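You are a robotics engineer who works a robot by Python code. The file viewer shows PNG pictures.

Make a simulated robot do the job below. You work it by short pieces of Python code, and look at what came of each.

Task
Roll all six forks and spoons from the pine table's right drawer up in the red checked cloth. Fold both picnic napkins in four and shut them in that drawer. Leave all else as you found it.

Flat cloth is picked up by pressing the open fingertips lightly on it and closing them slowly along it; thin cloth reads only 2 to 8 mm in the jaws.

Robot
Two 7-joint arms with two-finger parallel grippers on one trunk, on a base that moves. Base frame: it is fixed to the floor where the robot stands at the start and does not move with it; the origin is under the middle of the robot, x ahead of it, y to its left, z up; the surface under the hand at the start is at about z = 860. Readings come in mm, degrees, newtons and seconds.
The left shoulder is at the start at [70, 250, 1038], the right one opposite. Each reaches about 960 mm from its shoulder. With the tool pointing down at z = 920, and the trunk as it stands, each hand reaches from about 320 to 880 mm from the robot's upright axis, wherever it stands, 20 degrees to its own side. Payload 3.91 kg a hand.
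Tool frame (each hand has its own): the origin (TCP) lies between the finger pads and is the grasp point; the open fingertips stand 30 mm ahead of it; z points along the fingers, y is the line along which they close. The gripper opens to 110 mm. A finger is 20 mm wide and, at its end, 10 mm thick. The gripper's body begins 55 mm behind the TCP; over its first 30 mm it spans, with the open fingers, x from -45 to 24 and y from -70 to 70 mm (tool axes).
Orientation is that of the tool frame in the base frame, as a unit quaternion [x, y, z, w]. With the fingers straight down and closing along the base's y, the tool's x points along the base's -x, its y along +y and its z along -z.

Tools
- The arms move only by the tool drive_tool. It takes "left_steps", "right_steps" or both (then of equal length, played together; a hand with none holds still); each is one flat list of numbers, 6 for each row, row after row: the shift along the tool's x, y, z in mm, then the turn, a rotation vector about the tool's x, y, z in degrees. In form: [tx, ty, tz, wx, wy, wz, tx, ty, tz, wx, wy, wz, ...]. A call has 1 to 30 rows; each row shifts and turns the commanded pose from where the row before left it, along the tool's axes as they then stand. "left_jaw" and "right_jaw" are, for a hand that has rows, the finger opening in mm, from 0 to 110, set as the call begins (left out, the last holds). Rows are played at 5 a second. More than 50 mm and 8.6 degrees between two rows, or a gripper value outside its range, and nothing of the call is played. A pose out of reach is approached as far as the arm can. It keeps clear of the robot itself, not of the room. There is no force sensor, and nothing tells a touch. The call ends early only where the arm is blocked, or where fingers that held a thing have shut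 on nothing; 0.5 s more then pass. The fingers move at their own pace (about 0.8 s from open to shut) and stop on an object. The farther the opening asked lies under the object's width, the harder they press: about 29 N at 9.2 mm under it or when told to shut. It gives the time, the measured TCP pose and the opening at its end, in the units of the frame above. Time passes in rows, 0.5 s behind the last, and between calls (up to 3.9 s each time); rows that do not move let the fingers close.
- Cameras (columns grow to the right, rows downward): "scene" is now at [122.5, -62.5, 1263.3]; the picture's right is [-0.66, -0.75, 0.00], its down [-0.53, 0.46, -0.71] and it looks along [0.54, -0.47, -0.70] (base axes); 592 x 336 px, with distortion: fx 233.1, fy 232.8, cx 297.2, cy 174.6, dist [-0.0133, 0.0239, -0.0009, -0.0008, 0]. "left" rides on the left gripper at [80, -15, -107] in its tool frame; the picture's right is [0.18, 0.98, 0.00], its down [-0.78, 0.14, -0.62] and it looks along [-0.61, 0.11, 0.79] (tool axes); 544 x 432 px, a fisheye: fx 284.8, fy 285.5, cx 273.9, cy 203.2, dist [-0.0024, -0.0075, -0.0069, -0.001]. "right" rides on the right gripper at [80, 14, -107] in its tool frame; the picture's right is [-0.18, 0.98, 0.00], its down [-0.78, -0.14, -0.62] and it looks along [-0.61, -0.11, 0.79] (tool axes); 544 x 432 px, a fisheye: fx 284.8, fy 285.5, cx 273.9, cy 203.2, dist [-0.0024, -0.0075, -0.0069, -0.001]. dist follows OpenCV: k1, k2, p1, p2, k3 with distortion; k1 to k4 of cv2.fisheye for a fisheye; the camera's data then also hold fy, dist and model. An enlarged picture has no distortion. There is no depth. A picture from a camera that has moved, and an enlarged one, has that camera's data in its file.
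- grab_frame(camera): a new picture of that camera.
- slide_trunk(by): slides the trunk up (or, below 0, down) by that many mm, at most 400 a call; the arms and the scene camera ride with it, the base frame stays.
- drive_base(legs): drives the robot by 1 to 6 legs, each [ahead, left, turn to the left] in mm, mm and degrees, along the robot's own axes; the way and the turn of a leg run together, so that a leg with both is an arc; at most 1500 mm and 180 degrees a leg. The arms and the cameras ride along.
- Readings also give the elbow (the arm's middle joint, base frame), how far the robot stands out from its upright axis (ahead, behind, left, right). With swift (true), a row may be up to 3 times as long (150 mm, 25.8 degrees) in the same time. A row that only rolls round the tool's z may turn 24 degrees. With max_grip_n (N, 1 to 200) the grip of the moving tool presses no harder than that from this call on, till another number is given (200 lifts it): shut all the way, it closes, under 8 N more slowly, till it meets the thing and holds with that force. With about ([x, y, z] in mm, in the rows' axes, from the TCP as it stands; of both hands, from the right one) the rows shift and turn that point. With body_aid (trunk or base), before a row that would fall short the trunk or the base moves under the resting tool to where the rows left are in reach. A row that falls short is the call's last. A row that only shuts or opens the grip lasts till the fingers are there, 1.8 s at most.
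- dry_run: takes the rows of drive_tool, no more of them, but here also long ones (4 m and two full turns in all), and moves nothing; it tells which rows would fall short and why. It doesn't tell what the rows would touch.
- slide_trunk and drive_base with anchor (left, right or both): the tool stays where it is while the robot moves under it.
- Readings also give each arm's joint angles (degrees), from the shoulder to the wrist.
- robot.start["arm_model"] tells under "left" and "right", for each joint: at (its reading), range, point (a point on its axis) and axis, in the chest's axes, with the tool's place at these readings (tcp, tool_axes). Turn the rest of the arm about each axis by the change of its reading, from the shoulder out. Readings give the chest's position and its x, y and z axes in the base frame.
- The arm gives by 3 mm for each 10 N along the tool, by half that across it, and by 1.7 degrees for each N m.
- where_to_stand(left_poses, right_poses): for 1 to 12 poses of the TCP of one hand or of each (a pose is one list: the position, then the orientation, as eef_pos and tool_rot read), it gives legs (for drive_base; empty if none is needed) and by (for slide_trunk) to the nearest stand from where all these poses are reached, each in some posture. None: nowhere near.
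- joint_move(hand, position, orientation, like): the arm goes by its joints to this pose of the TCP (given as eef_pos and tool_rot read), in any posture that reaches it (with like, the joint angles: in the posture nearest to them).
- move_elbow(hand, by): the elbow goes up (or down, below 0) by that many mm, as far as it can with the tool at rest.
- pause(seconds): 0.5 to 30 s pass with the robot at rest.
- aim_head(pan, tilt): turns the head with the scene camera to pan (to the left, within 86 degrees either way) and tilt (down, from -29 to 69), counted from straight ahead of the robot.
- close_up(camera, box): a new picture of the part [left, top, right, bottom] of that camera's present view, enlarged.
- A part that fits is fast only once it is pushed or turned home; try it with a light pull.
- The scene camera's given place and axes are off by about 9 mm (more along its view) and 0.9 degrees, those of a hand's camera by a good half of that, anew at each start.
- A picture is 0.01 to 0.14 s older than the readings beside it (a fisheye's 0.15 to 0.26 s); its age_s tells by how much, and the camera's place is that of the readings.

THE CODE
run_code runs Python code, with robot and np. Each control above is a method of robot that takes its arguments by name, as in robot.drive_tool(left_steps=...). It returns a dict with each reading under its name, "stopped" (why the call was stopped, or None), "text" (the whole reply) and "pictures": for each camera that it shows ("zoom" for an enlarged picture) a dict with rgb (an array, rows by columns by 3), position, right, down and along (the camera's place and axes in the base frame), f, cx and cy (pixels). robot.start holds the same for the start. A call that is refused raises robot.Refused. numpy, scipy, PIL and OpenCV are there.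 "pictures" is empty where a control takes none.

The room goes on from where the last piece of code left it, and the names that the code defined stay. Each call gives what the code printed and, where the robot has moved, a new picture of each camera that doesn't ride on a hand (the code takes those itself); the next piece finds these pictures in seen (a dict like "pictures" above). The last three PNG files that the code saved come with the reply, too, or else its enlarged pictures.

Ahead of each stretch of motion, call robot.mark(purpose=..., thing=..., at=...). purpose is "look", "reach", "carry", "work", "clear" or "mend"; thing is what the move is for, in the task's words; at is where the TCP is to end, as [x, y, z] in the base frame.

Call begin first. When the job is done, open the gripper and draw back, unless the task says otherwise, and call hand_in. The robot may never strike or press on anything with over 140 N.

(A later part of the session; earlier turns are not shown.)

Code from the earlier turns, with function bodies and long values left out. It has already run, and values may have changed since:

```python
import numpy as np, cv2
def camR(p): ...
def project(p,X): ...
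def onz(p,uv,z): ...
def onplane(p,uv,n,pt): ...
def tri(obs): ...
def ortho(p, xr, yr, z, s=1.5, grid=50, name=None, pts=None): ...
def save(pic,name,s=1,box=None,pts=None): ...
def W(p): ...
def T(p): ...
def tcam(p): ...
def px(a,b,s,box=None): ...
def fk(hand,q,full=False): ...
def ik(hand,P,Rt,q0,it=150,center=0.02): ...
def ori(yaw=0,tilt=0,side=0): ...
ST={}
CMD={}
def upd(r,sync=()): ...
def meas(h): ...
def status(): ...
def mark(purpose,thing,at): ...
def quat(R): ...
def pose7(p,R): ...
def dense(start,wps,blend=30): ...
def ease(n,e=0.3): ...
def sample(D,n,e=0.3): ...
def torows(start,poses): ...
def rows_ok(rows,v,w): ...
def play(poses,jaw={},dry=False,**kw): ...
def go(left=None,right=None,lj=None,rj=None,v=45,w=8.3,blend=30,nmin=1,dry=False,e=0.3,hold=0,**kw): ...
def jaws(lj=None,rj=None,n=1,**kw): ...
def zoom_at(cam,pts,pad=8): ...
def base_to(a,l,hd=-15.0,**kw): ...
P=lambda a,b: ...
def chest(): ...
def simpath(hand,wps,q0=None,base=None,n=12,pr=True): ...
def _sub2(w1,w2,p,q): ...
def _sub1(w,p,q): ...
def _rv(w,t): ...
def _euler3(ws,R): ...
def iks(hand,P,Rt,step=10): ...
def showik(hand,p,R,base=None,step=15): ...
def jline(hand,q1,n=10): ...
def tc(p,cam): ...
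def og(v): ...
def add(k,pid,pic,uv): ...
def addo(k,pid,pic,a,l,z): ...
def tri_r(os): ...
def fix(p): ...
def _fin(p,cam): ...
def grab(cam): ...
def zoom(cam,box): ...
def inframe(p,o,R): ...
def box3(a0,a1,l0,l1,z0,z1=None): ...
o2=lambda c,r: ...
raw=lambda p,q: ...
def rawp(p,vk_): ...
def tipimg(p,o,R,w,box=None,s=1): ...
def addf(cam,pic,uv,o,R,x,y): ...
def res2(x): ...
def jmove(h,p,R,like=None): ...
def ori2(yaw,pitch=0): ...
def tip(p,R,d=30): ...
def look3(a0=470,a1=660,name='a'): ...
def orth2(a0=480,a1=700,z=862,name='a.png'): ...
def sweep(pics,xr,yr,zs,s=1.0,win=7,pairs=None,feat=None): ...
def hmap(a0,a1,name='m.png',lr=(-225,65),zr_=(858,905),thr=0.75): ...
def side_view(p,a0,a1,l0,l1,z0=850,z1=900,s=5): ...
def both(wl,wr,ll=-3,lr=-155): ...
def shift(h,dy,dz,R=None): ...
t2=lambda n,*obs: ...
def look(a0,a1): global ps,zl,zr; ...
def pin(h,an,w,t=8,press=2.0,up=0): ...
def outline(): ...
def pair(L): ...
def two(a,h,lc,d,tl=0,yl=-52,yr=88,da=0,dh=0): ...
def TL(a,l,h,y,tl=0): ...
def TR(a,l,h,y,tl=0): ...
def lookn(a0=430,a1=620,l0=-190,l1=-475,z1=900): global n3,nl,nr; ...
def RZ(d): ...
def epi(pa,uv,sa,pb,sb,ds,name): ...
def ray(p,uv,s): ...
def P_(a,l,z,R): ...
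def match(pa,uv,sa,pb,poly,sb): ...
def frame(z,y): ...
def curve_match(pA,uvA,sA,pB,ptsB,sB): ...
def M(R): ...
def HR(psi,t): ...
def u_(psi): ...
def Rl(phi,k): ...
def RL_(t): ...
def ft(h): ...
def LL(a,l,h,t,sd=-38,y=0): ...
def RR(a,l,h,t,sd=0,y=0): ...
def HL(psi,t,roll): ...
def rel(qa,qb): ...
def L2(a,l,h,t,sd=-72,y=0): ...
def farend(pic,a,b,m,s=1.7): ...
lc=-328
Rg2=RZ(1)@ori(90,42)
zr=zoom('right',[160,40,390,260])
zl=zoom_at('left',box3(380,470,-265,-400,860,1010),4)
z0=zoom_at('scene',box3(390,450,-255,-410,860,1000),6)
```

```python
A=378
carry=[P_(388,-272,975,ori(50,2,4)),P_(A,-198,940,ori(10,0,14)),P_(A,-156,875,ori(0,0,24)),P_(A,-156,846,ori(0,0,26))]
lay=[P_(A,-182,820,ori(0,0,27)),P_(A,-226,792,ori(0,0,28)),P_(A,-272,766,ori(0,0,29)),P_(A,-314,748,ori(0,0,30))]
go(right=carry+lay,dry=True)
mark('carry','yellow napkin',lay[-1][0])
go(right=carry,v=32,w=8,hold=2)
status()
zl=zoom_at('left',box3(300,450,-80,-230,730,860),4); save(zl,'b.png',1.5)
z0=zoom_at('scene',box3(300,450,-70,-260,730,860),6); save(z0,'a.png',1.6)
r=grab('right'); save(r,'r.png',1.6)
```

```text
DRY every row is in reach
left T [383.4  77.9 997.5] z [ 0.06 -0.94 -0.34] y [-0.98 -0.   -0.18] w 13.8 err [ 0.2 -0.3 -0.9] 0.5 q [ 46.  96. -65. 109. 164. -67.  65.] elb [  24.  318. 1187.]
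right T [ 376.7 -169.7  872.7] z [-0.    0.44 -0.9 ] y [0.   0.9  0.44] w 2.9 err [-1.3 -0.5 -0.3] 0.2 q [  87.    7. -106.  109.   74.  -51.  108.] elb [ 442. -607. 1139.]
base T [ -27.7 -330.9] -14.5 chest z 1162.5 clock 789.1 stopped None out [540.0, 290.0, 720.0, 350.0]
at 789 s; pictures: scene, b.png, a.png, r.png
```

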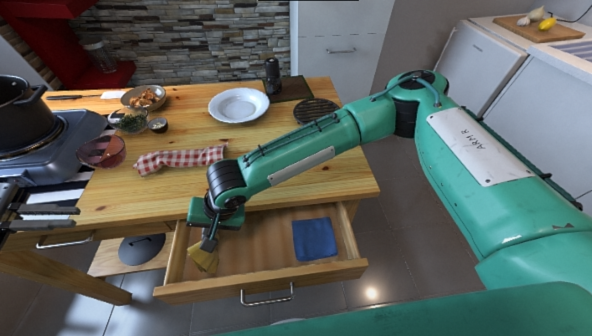

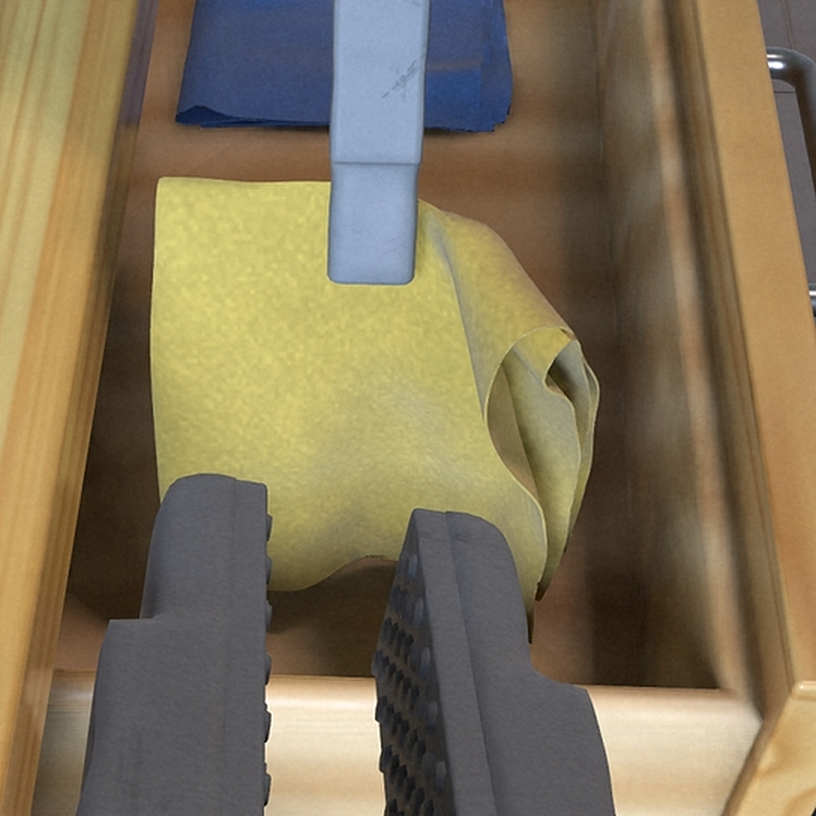

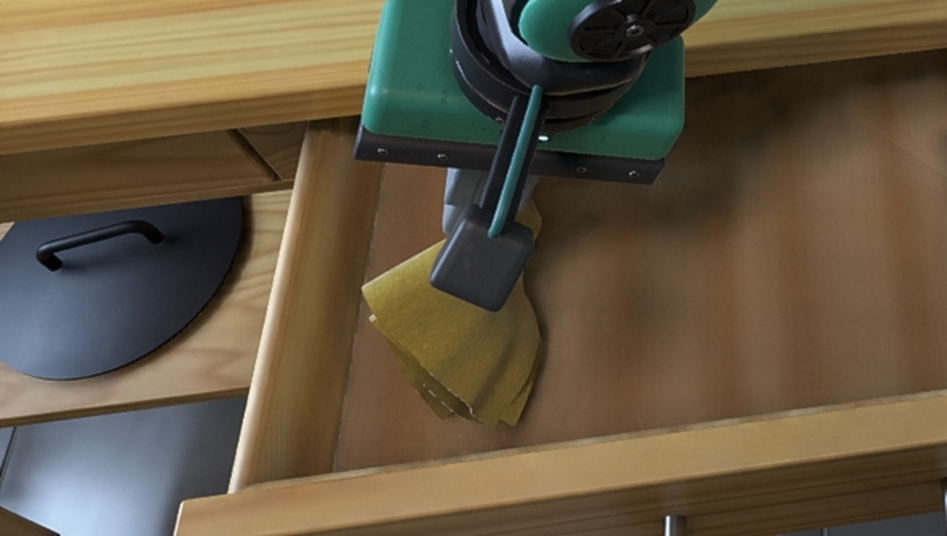

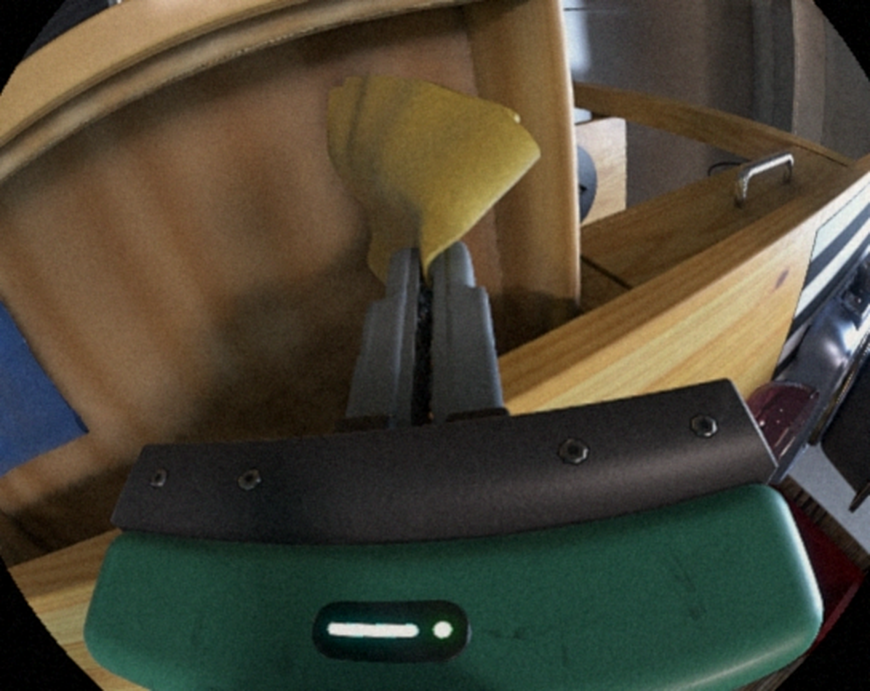

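```python
go(right=lay,v=17,w=6,hold=2)
status()
zl=zoom_at('left',box3(300,450,-190,-350,730,790),4); save(zl,'b.png',1.5)
z0=zoom_at('scene',box3(300,450,-170,-380,730,790),6); save(z0,'a.png',1.6)
r=grab('right'); save(r,'r.png',1.6)
```

```text
left T [383.6  77.7 997.4] z [ 0.06 -0.94 -0.34] y [-0.98 -0.   -0.18] w 13.8 err [ 0.3 -0.5 -1. ] 0.5 q [ 46.  96. -65. 109. 164. -67.  65.] elb [  25.  319. 1189.]
right T [ 377.  -329.4  774.6] z [ 0.    0.5  -0.87] y [-0.    0.87  0.5 ] w 2.9 err [-1.  -0.4  0.6] 0.2 q [  80.   30. -117.  118.   60.  -38.  100.] elb [ 392. -763. 1092.]
base T [ -27.7 -330.9] -14.5 chest z 1164.8 clock 793.1 stopped None out [500.0, 290.0, 720.0, 510.0]
at 793 s; pictures: scene, b.png, a.png, r.png
```

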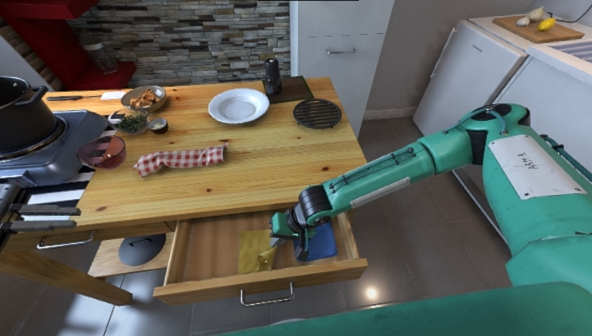

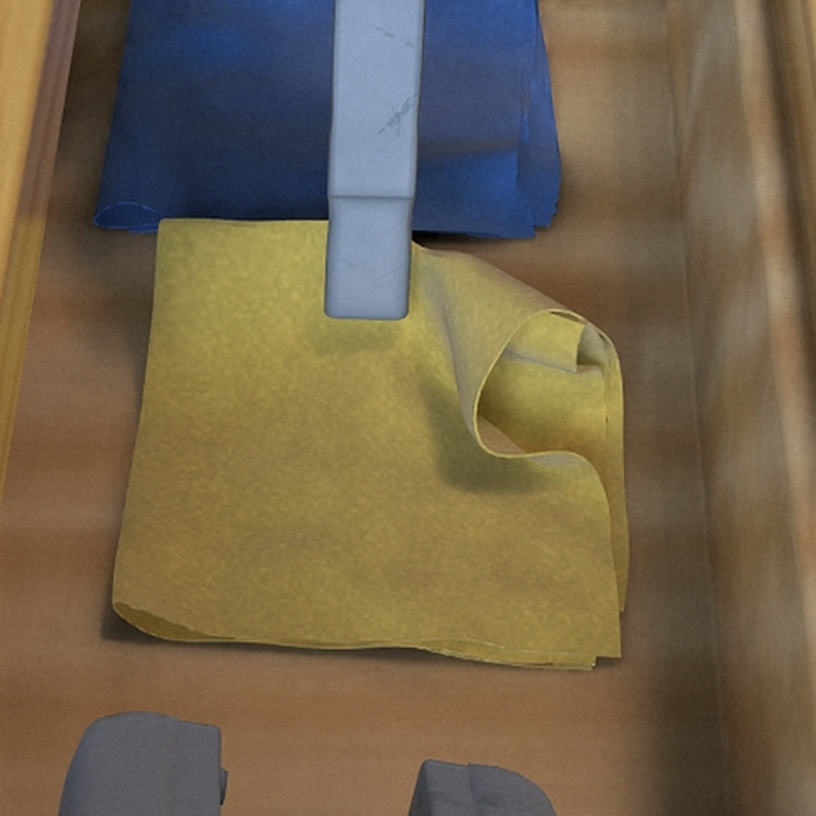

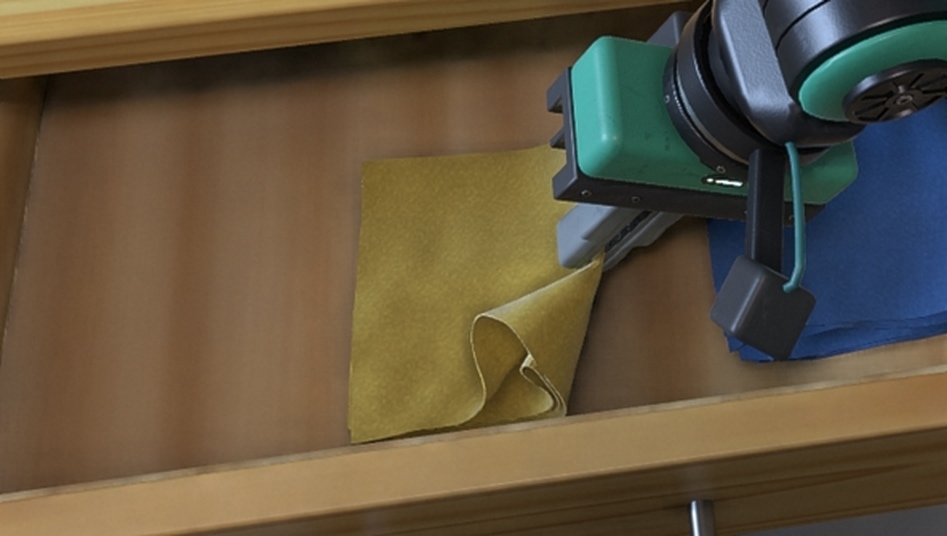

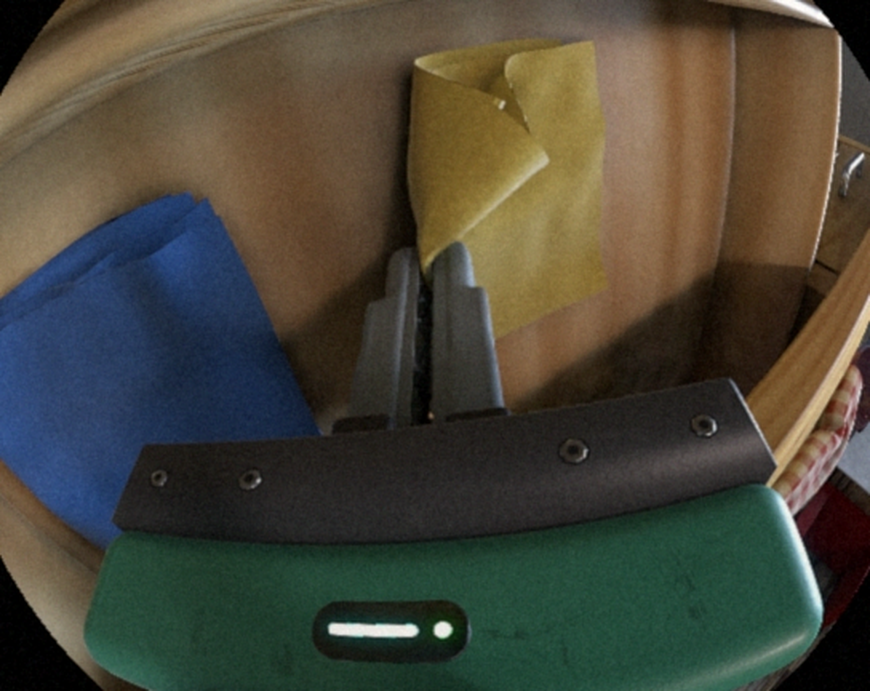

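```python
go(right=[P_(383,-326,760,ori(-6,0,46))],v=8,w=6,hold=3)
status()
zl=zoom_at('left',box3(300,450,-190,-350,730,790),4); save(zl,'b.png',1.4)
z0=zoom_at('scene',box3(300,450,-170,-380,730,790),6); save(z0,'a.png',1.6)
```

```text
left T [383.5  77.8 997.5] z [ 0.06 -0.94 -0.34] y [-0.98 -0.   -0.18] w 13.8 err [ 0.3 -0.4 -0.9] 0.5 q [ 46.  96. -65. 109. 164. -68.  65.] elb [  25.  319. 1189.]
right T [ 382.5 -348.   782. ] z [ 0.    0.72 -0.7 ] y [0.11 0.69 0.71] w 2.7 err [-0.5 -0.4  1.2] 0.3 q [  76.   39. -116.  118.   64.  -20.   92.] elb [ 354. -818. 1076.]
base T [ -27.7 -330.9] -14.5 chest z 1164.8 clock 794.6 stopped None out [470.0, 290.0, 720.0, 570.0]
at 795 s; pictures: scene, b.png, a.png
```

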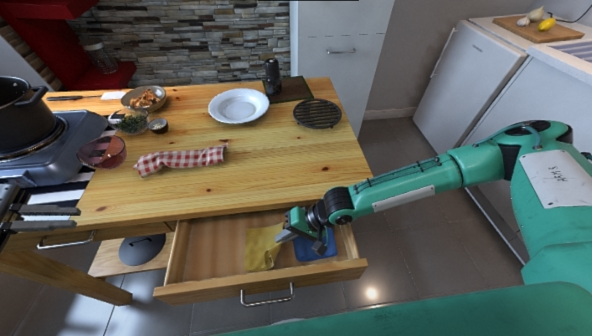

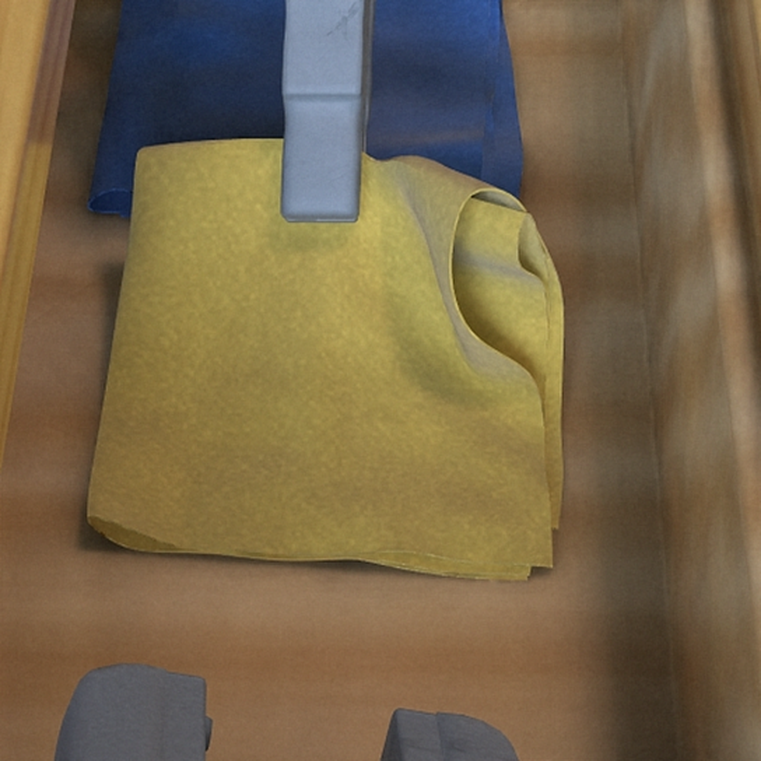

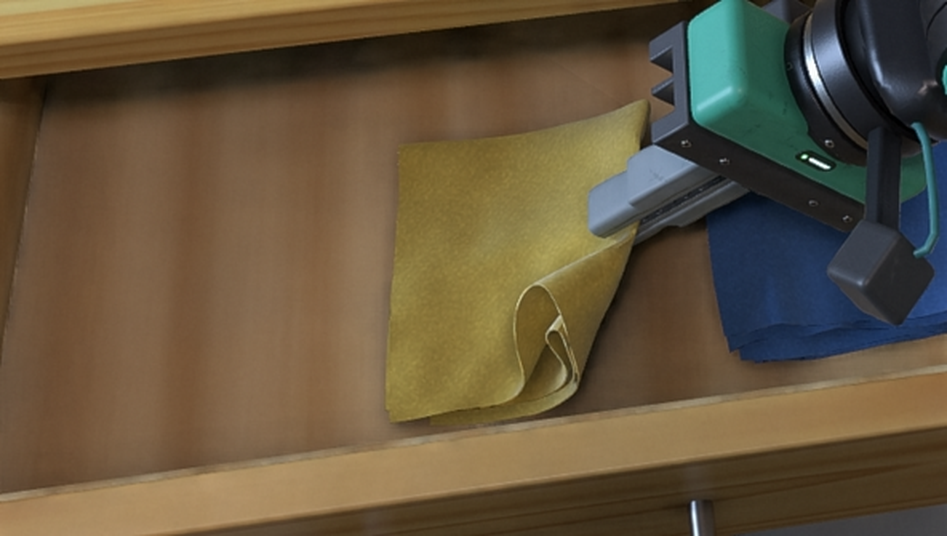

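```python
mark('clear','yellow napkin (in the drawer)',P_(378,-345,815,ori(0,0,15))[0])
jaws(rj=14)
go(right=[P_(383,-350,768,ori(-6,0,45)),P_(381,-362,790,ori(-3,0,35)),P_(378,-345,815,ori(0,0,15))],v=16,w=7,blend=10,hold=3)
status()
zl=zoom_at('left',box3(300,450,-190,-350,730,790),4); save(zl,'b.png',1.4)
z0=zoom_at('scene',box3(300,450,-170,-380,730,790),6); save(z0,'a.png',1.6)
r=grab('right'); save(r,'r.png',1.6)
```

```text
left T [383.4  77.8 996.9] z [ 0.06 -0.94 -0.34] y [-0.98 -0.   -0.18] w 13.8 err [ 0.2 -0.4 -1.5] 0.4 q [ 43.  96. -63. 109. 164. -68.  65.] elb [  27.  319. 1189.]
right T [ 377.  -353.   845.1] z [-0.    0.26 -0.97] y [-0.    0.97  0.26] w 13.8 err [-1.  -0.3  1.1] 0.1 q [  95.   26. -118.  124.   75.  -51.  101.] elb [ 411. -739. 1184.]
base T [ -27.7 -330.9] -14.5 chest z 1163.8 clock 798.2 stopped None out [510.0, 290.0, 720.0, 490.0]
at 798 s; pictures: scene, b.png, a.png, r.png
```

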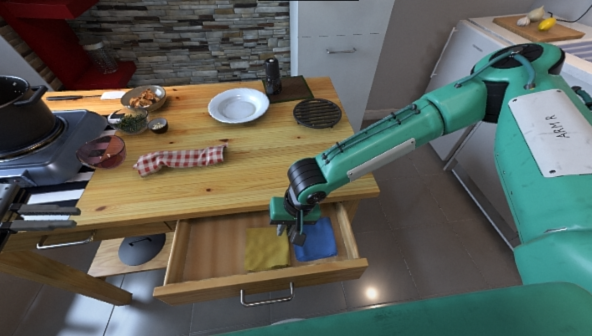

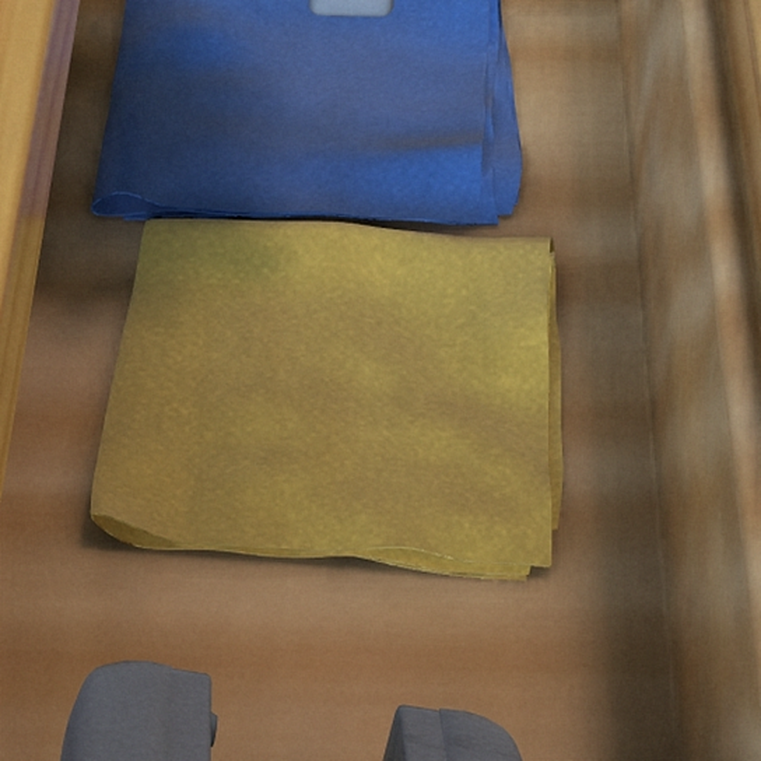

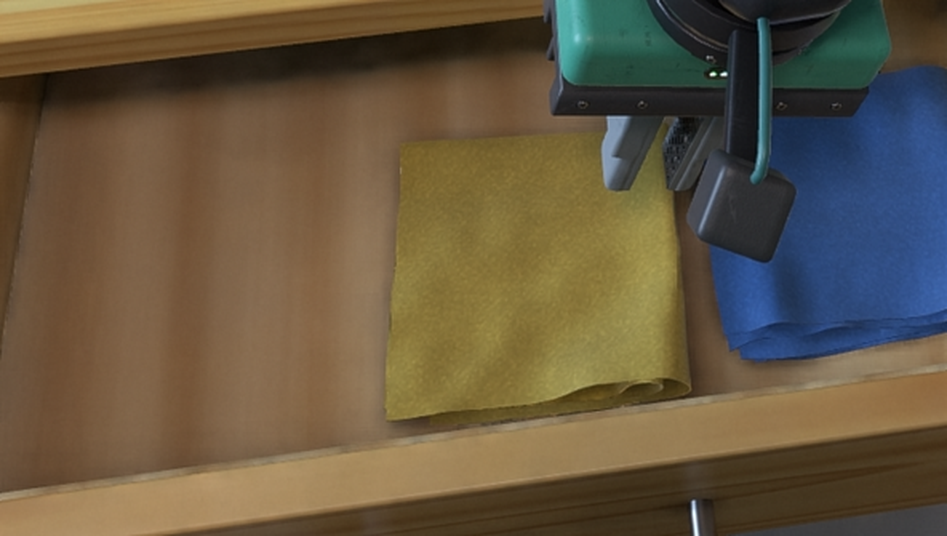

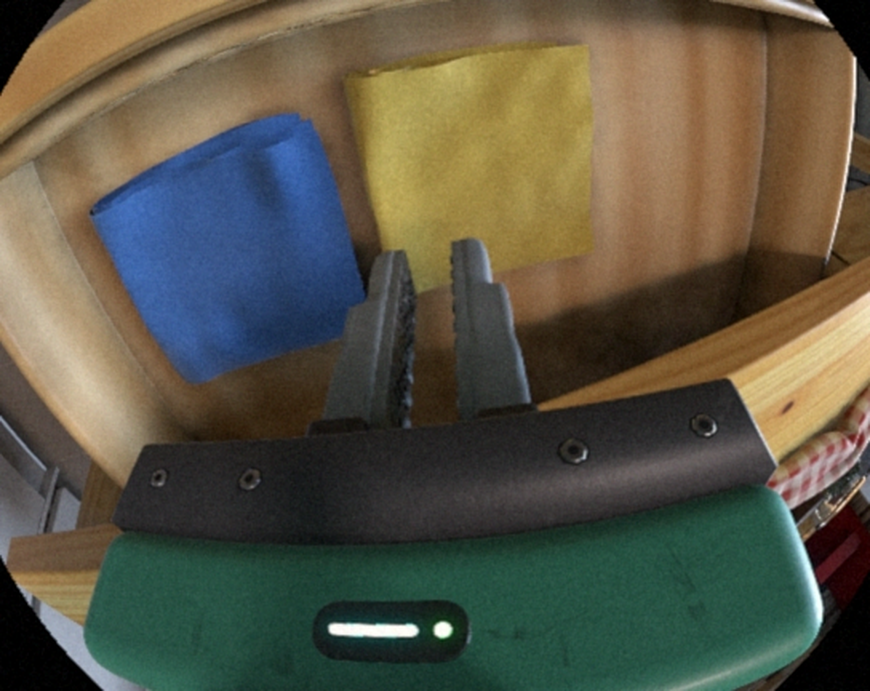

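```python
zl=zoom_at('left',box3(310,370,-215,-270,730,745),2); save(zl,'b.png',1.5)
zr=zoom('right',[290,10,390,80]); save(zr,'c.png',1.5)
zs=zoom_at('scene',box3(560,720,90,-220,859,900),4); save(zs,'a.png',1.8)
z0=zoom_at('scene',box3(300,450,-170,-380,730,790),6)
for u,v in [(387,418),(402,142),(690,392),(430,424)]: print(onz(z0,px(u,v,1.6),734).round())
```

```text
[ 323. -230.  734.]
[ 447. -235.  734.]
[ 317. -355.  734.]
[ 318. -248.  734.]
at 798 s; pictures: b.png, c.png, a.png
```

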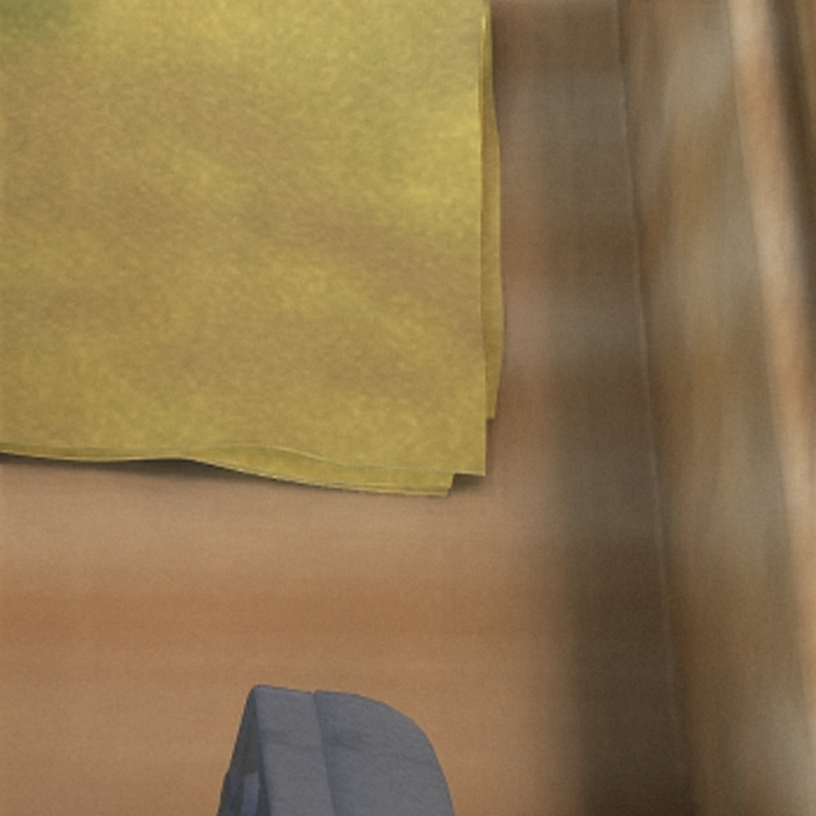

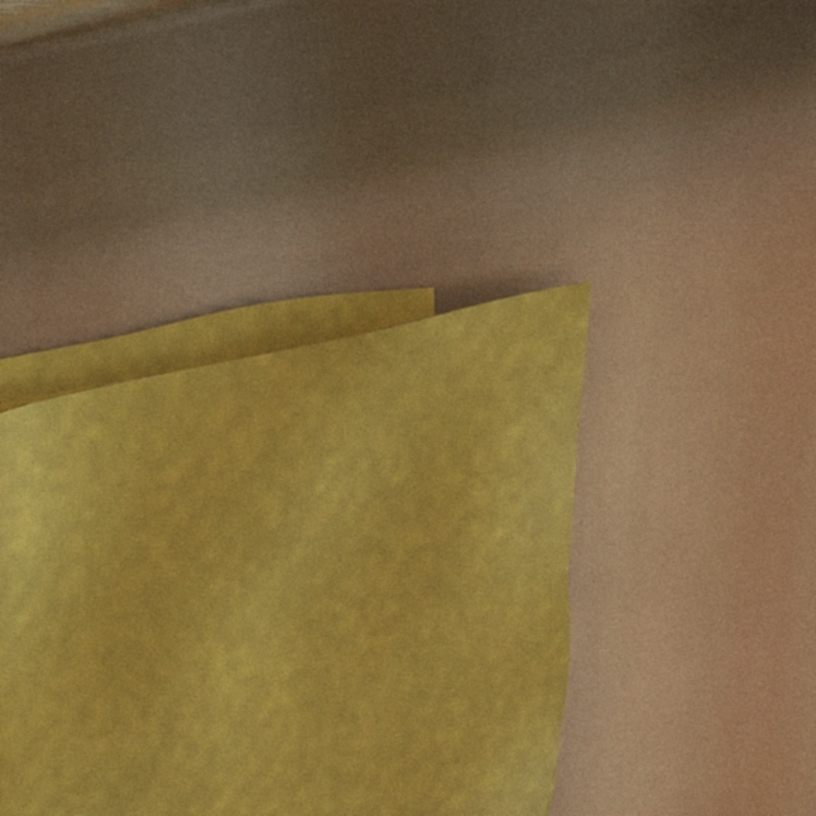

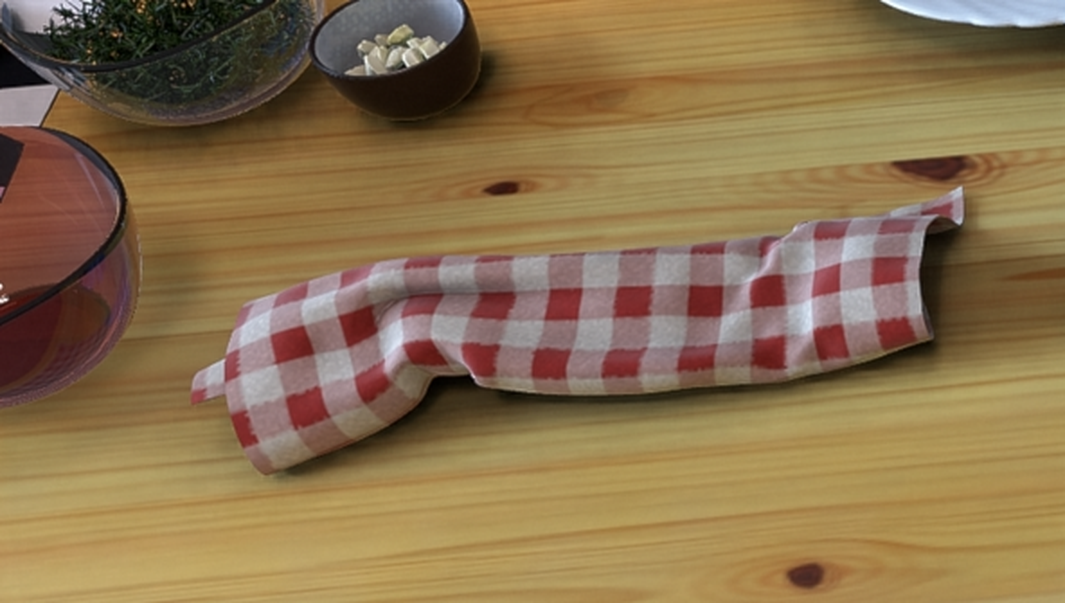

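```python
lp=-192
pre=[P_(355,-310,868,ori(30,0,6)),P_(275,-225,872,ori(75,4)),P_(238,lp,850,ori(90,8)),P_(238,lp,800,ori(90,12))]
push=[P_(300,lp,794,ori(90,26)),P_(380,lp,787,ori(90,48)),P_(440,lp,780,ori(90,63)),P_(464,lp,779,ori(90,66))]
go(right=pre+push,dry=True,v=30)
for P1 in (pre[2],pre[3],push[0],push[1],push[3]): showik('right',*P1)
s=grab('scene'); print('front face top edge',onz(s,(165,295),828).round(),onz(s,(367,266),828).round())
zs=zoom('scene',[150,250,380,330]); save(zs,'a.png',1.8)
```

```text
DRY every row is in reach
right [ 233.82480697 -192.          879.70804206] n 12
   sw 60 [  58.   -8.  -89.  118.   56. -113.   29.] m 2 elb [ 375. -502.  954.]
   sw 60 [  58.   -8.  -89.  118. -124.  113. -151.] m 2 elb [ 375. -502.  954.]
   sw 75 [  70.   -8.  -95.  118.   65. -102.   36.] m 13 elb [ 412. -499. 1029.]
   sw 75 [  70.   -8.  -95.  118. -115.  102. -144.] m 13 elb [ 412. -499. 1029.]
   sw 90 [  83.  -10. -102.  118.   72.  -89.   40.] m 13 elb [ 429. -486. 1110.]
   sw 90 [  83.  -10. -102.  118. -108.   89. -140.] m 13 elb [ 429. -486. 1110.]
   sw 105 [  95.  -13. -108.  118.   79.  -76.   44.] m 10 elb [ 427. -464. 1190.]
   sw 105 [  95.  -13. -108.  118. -101.   76. -136.] m 10 elb [ 427. -464. 1190.]
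   sw 120 [ 107.  -18. -113.  118.   85.  -63.   46.] m 5 elb [ 404. -436. 1265.]
   sw 120 [ 107.  -18. -113.  118.  -95.   63. -134.] m 5 elb [ 404. -436. 1265.]
   sw 135 [ 119.  -23. -117.  118.   92.  -50.   46.] m 0 elb [ 364. -402. 1330.]
   sw 135 [ 119.  -23. -117.  118.  -88.   50. -134.] m 0 elb [ 364. -402. 1330.]
right [ 231.76264928 -192.          829.34442802] n 10
   sw 60 [  54.   -7.  -95.  117.   46. -111.   27.] m 4 elb [ 362. -511.  932.]
   sw 60 [  54.   -7.  -95.  117. -134.  111. -153.] m 4 elb [ 362. -511.  932.]
   sw 75 [  66.   -8. -102.  117.   56. -100.   36.] m 15 elb [ 401. -498. 1004.]
   sw 75 [  66.   -8. -102.  117. -124.  100. -144.] m 15 elb [ 401. -498. 1004.]
   sw 90 [  78.  -12. -109.  117.   63.  -89.   43.] m 11 elb [ 421. -476. 1081.]
   sw 90 [  78.  -12. -109.  117. -117.   89. -137.] m 11 elb [ 421. -476. 1081.]
   sw 105 [  90.  -16. -114.  117.   70.  -77.   48.] m 7 elb [ 422. -446. 1157.]
   sw 105 [  90.  -16. -114.  117. -110.   77. -132.] m 7 elb [ 422. -446. 1157.]
   sw 120 [ 102.  -22. -119.  117.   76.  -64.   52.] m 1 elb [ 402. -410. 1229.]
   sw 120 [ 102.  -22. -119.  117. -104.   64. -128.] m 1 elb [ 402. -410. 1229.]
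right [ 286.8488656  -192.          820.96382139] n 14
   sw -15 [  -6.  -18.  -61.  114.  -38. -108.  -48.] m 5 elb [  13. -438.  791.]
   sw -15 [ -6. -18. -61. 114. 142. 108. 132.] m 5 elb [  13. -438.  791.]
   sw 0 [   5.  -13.  -66.  114.  -27. -115.  -37.] m 0 elb [  86. -473.  781.]
   sw 0 [  5. -13. -66. 114. 153. 115. 143.] m 0 elb [  86. -473.  781.]
   sw 60 [  53.   -5.  -96.  114.   30. -113.   20.] m 2 elb [ 358. -522.  924.]
   sw 60 [  53.   -5.  -96.  114. -150.  113. -160.] m 2 elb [ 358. -522.  924.]
   sw 75 [  65.   -7. -104.  114.   41. -105.   31.] m 10 elb [ 398. -507.  993.]
   sw 75 [  65.   -7. -104.  114. -139.  105. -149.] m 10 elb [ 398. -507.  993.]
   sw 90 [  77.  -11. -111.  114.   50.  -96.   40.] m 12 elb [ 420. -483. 1068.]
   sw 90 [  77.  -11. -111.  114. -130.   96. -139.] m 12 elb [ 420. -483. 1068.]
   sw 105 [  88.  -16. -117.  114.   58.  -86.   48.] m 7 elb [ 422. -450. 1142.]
   sw 105 [  88.  -16. -117.  114. -122.   86. -132.] m 7 elb [ 422. -450. 1142.]
   sw 120 [  99.  -22. -122.  114.   64.  -74.   55.] m 1 elb [ 405. -412. 1212.]
   sw 120 [  99.  -22. -122.  114. -116.   74. -125.] m 1 elb [ 405. -412. 1212.]
right [ 357.70565524 -192.          807.07391819] n 19
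   sw -30 [-17. -22. -52. 109. -57. -74. -53.] m 1 elb [ -50. -417.  810.]
   sw -30 [-17. -22. -52. 109. 123.  74. 127.] m 1 elb [ -50. -417.  810.]
   sw -15 [ -6. -15. -58. 109. -51. -84. -45.] m 8 elb [  10. -460.  784.]
   sw -15 [ -6. -15. -58. 109. 129.  84. 135.] m 8 elb [  10. -460.  784.]
   sw 0 [  4.  -9. -65. 109. -43. -93. -37.] m 14 elb [  79. -497.  774.]
   sw 0 [  4.  -9. -65. 109. 137.  93. 143.] m 14 elb [  79. -497.  774.]
   sw 15 [  15.   -5.  -73.  109.  -33. -101.  -27.] m 14 elb [ 152. -524.  783.]
   sw 15 [ 15.  -5. -73. 109. 147. 101. 153.] m 14 elb [ 152. -524.  783.]
   sw 30 [  27.   -2.  -82.  109.  -23. -107.  -15.] m 8 elb [ 224. -541.  809.]
   sw 30 [ 27.  -2. -82. 109. 157. 107. 165.] m 7 elb [ 224. -541.  809.]
   sw 45 [  38.   -2.  -91.  109.  -10. -110.   -3.] m 5 elb [ 290. -546.  851.]
   sw 60 [  50.   -3. -100.  109.    3. -111.   11.] m 4 elb [ 346. -538.  906.]
   sw 75 [  61.   -5. -108.  109.   15. -109.   24.] m 6 elb [ 388. -519.  969.]
   sw 90 [  72.  -10. -116.  109.   27. -105.   36.] m 10 elb [ 413. -489. 1038.]
   sw 90 [  72.  -10. -116.  109. -153.  105. -144.] m 10 elb [ 413. -489. 1038.]
   sw 105 [  83.  -16. -123.  109.   37.  -98.   47.] m 7 elb [ 419. -451. 1106.]
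   sw 105 [  83.  -16. -123.  109. -143.   98. -133.] m 7 elb [ 419. -451. 1106.]
   sw 120 [  93.  -23. -129.  109.   46.  -90.   57.] m 0 elb [ 406. -407. 1170.]
   sw 120 [  93.  -23. -129.  109. -134.   90. -123.] m 0 elb [ 406. -407. 1170.]
right [ 436.59363627 -192.          791.20209929] n 18
   sw -30 [-13. -22. -43.  98. -70. -51. -42.] m 1 elb [ -25. -416.  805.]
   sw -30 [-13. -22. -43.  98. 110.  51. 138.] m 1 elb [ -25. -416.  805.]
   sw -15 [ -4. -15. -51.  98. -63. -62. -36.] m 8 elb [  25. -463.  782.]
   sw -15 [ -4. -15. -51.  98. 117.  62. 144.] m 8 elb [  25. -463.  782.]
   sw 0 [  5.  -8. -60.  98. -57. -72. -30.] m 15 elb [  85. -503.  774.]
   sw 0 [  5.  -8. -60.  98. 123.  72. 150.] m 15 elb [  85. -503.  774.]
   sw 15 [ 15.  -4. -69.  98. -49. -81. -22.] m 19 elb [ 150. -534.  782.]
   sw 15 [ 15.  -4. -69.  98. 131.  81. 158.] m 14 elb [ 150. -534.  782.]
   sw 30 [ 25.  -1. -79.  98. -40. -90. -14.] m 22 elb [ 216. -554.  804.]
   sw 30 [ 25.  -1. -79.  98. 140.  90. 166.] m 6 elb [ 216. -554.  804.]
   sw 45 [ 36.   1. -89.  98. -30. -97.  -4.] m 18 elb [ 278. -561.  841.]
   sw 60 [  47.   -0.  -99.   98.  -19. -101.    6.] m 14 elb [ 332. -555.  889.]
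   sw 75 [  57.   -3. -109.   98.   -7. -104.   18.] m 11 elb [ 375. -537.  945.]
   sw 90 [  67.   -7. -119.   98.    5. -104.   30.] m 11 elb [ 403. -507. 1004.]
   sw 105 [  77.  -13. -127.   98.   17. -102.   42.] m 10 elb [ 415. -468. 1064.]
   sw 105 [  77.  -13. -127.   98. -163.  102. -138.] m 1 elb [ 415. -468. 1064.]
   sw 120 [  85.  -21. -135.   98.   28.  -98.   53.] m 2 elb [ 409. -421. 1120.]
   sw 120 [  85.  -21. -135.   98. -152.   98. -127.] m 2 elb [ 409. -421. 1120.]
front face top edge [261. -77. 828.] [ 264. -533.  828.]
at 798 s; pictures: scene, a.png
```

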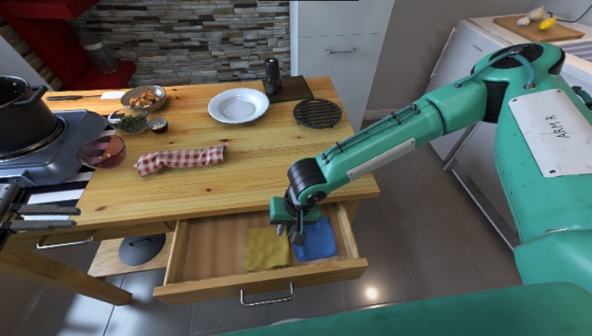

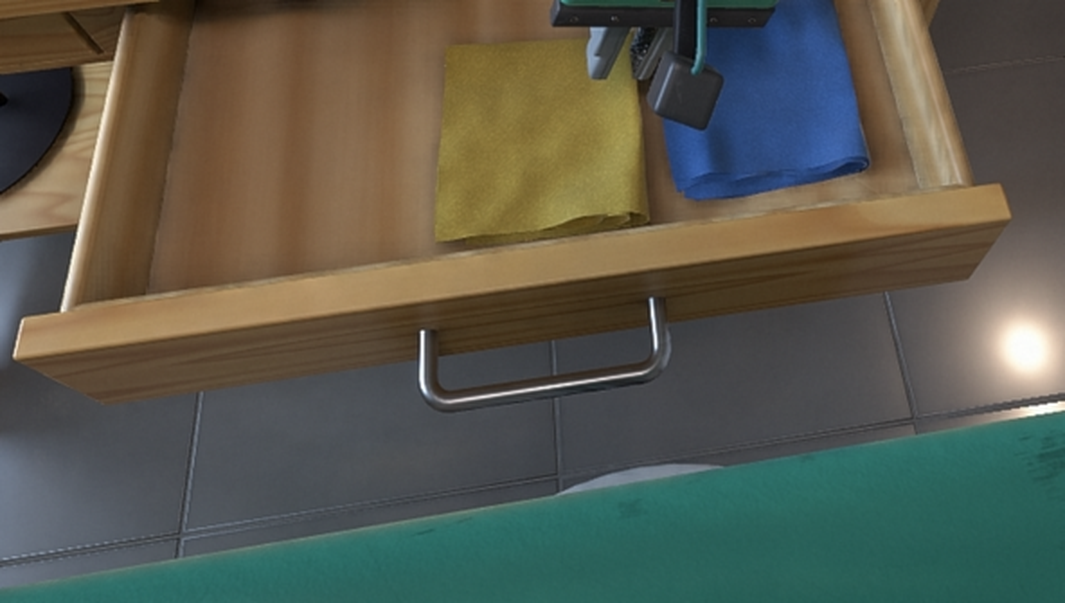

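```python
pre=[P_(355,-310,868,ori(30,0,6)),P_(272,-225,874,ori(75,4)),P_(233,lp,852,ori(90,8)),P_(234,lp,802,ori(90,13))]
mark('reach','right drawer (front)',pre[-1][0])
go(right=pre,v=38,w=8.3,blend=22)
el=T(np.array(ST['right_elbow'])); print(el.round())
mark('work','right drawer (push it shut)',P_(472,lp,779,ori(90,66))[0])
if el[2]>1000:
    go(right=push[:2],v=16,w=6)
    el=T(np.array(ST['right_elbow'])); print(el.round())
    if el[2]>990:
        go(right=push[2:],v=12,w=6,hold=1)
status()
r=grab('right'); save(r,'r.png',1.6)
zl=zoom_at('left',box3(420,500,-40,-300,730,860),4); save(zl,'b.png',1.4)
```

```text
[ 415. -434. 1176.]
[ 418. -453. 1101.]
left T [382.6  78.  997.3] z [ 0.06 -0.94 -0.34] y [-0.98 -0.   -0.18] w 13.8 err [-0.7 -0.2 -1.1] 0.4 q [ 47.  96. -66. 109. 164. -67.  65.] elb [  27.  319. 1187.]
right T [ 430.1 -191.8  795.3] z [ 0.92 -0.   -0.4 ] y [-0.4  -0.   -0.92] w 14.6 err [-6.5  0.2  4.1] 0.6 q [  74.  -12. -126.   99.   14. -104.   40.] elb [ 413. -478. 1050.]
base T [ -27.7 -330.8] -14.5 chest z 1165.3 clock 807.3 stopped None out [520.0, 290.0, 720.0, 320.0]
at 807 s; pictures: scene, r.png, b.png
```

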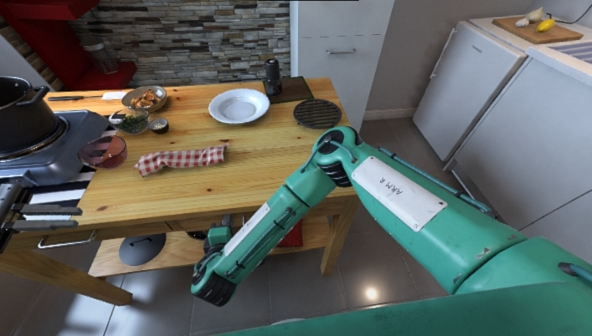

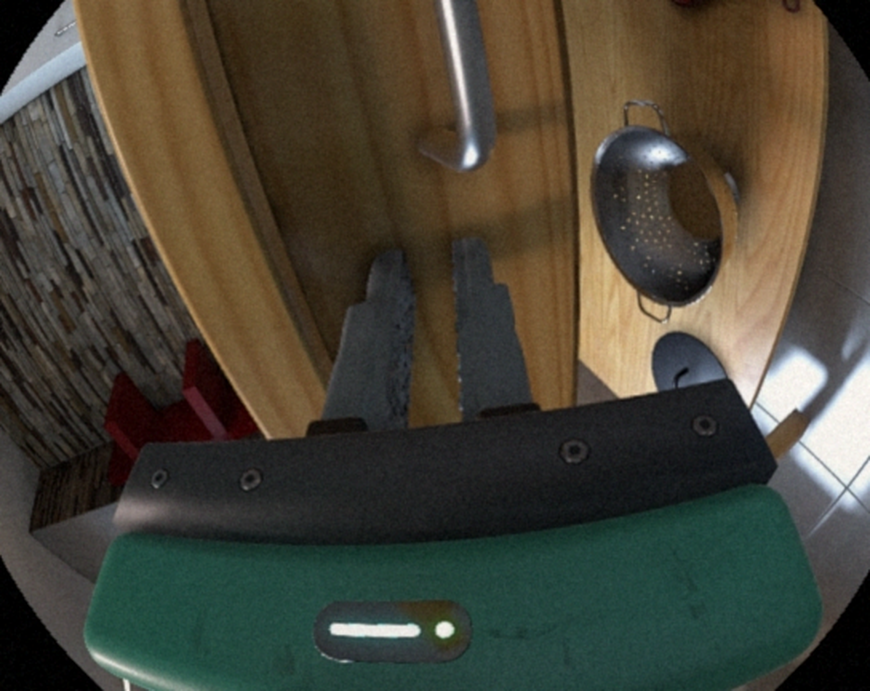

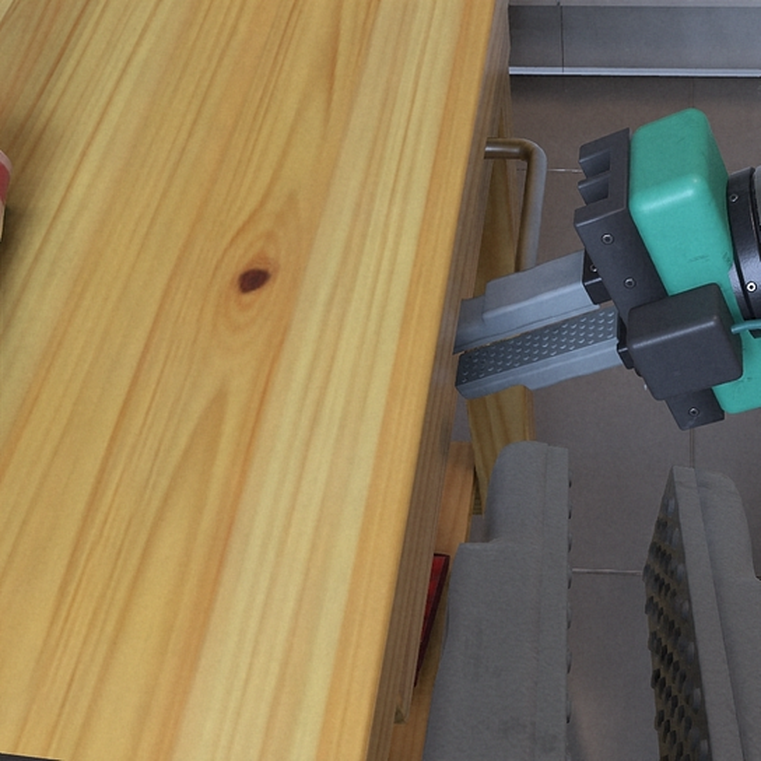

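```python
Rg=ori(90,66); prev=meas('right')[0][0]; a_=464
for step in (8,6,4,4,4):
    a_+=step
    go(right=[P_(a_,lp,779,Rg)],v=6)
    m=meas('right')[0]; print(a_,(m+30*Rg[:,2]).round(1),(m-CMD['right'][0]).round(1))
    if m[0]-prev<0.45*step: break
    prev=m[0]
r=grab('right'); save(r,'r.png',1.6)
```

```text
472 [ 465.5 -191.8  783.2] [-6.5  0.2  4.2]
478 [ 468.9 -191.8  783.1] [-9.1  0.2  4.1]
482 [ 469.  -191.7  783.3] [-13.    0.3   4.3]
at 809 s; pictures: scene, r.png
```

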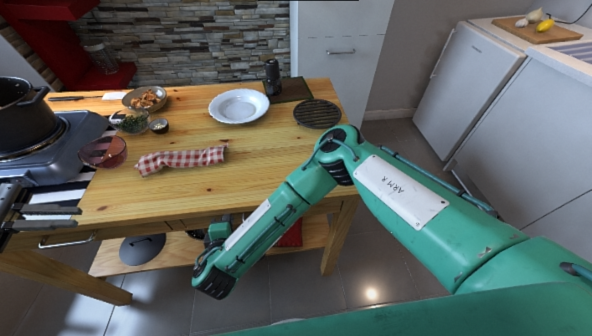

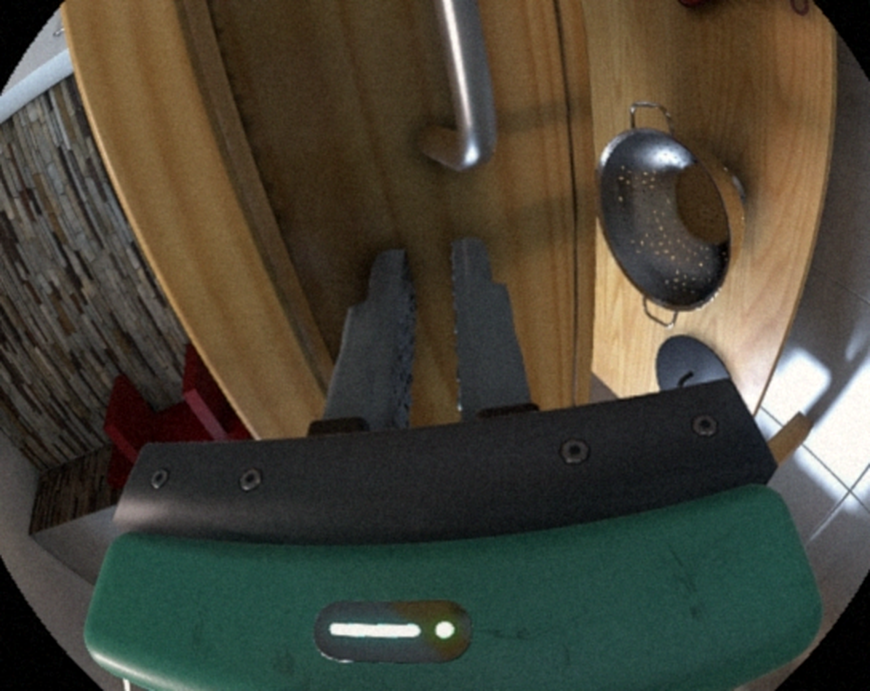

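```python
end=P_(350,-470,1010,ori(80,15))
mark('clear','right drawer',end[0])
go(right=[P_(405,lp,786,ori(90,60))],v=25,e=0.2)
go(left=[L2(372,62,132,10,-70),L2(360,72,140,10,-70)],right=[P_(350,-270,880,ori(90,38)),end],lj=70,rj=70,v=38,w=8,hold=1)
status()
s=grab('scene'); save(s,'s.png',2)
zs=zoom('scene',[20,190,390,290]); save(zs,'a.png',1.8)
r=grab('right'); save(r,'r.png',1.6)
```

```text
left T [ 358.5   99.8 1012. ] z [ 0.06 -0.94 -0.33] y [-0.98 -0.   -0.18] w 70.4 err [ 0.3 -0.4 -1.4] 0.3 q [ 58. 100. -76. 109. 164. -72.  64.] elb [  -4.  316. 1199.]
right T [ 341.8 -471.1 1040.8] z [ 0.25 -0.   -0.97] y [-0.95  0.17 -0.25] w 69.9 err [-0.5 -1.1  1.8] 0.3 q [101.  43. -88. 144.  88. -92.  21.] elb [ 344. -838. 1228.]
base T [ -27.7 -330.9] -14.5 chest z 1167.4 clock 813.5 stopped None out [450.0, 290.0, 710.0, 580.0]
at 814 s; pictures: scene, s.png, a.png, r.png
```

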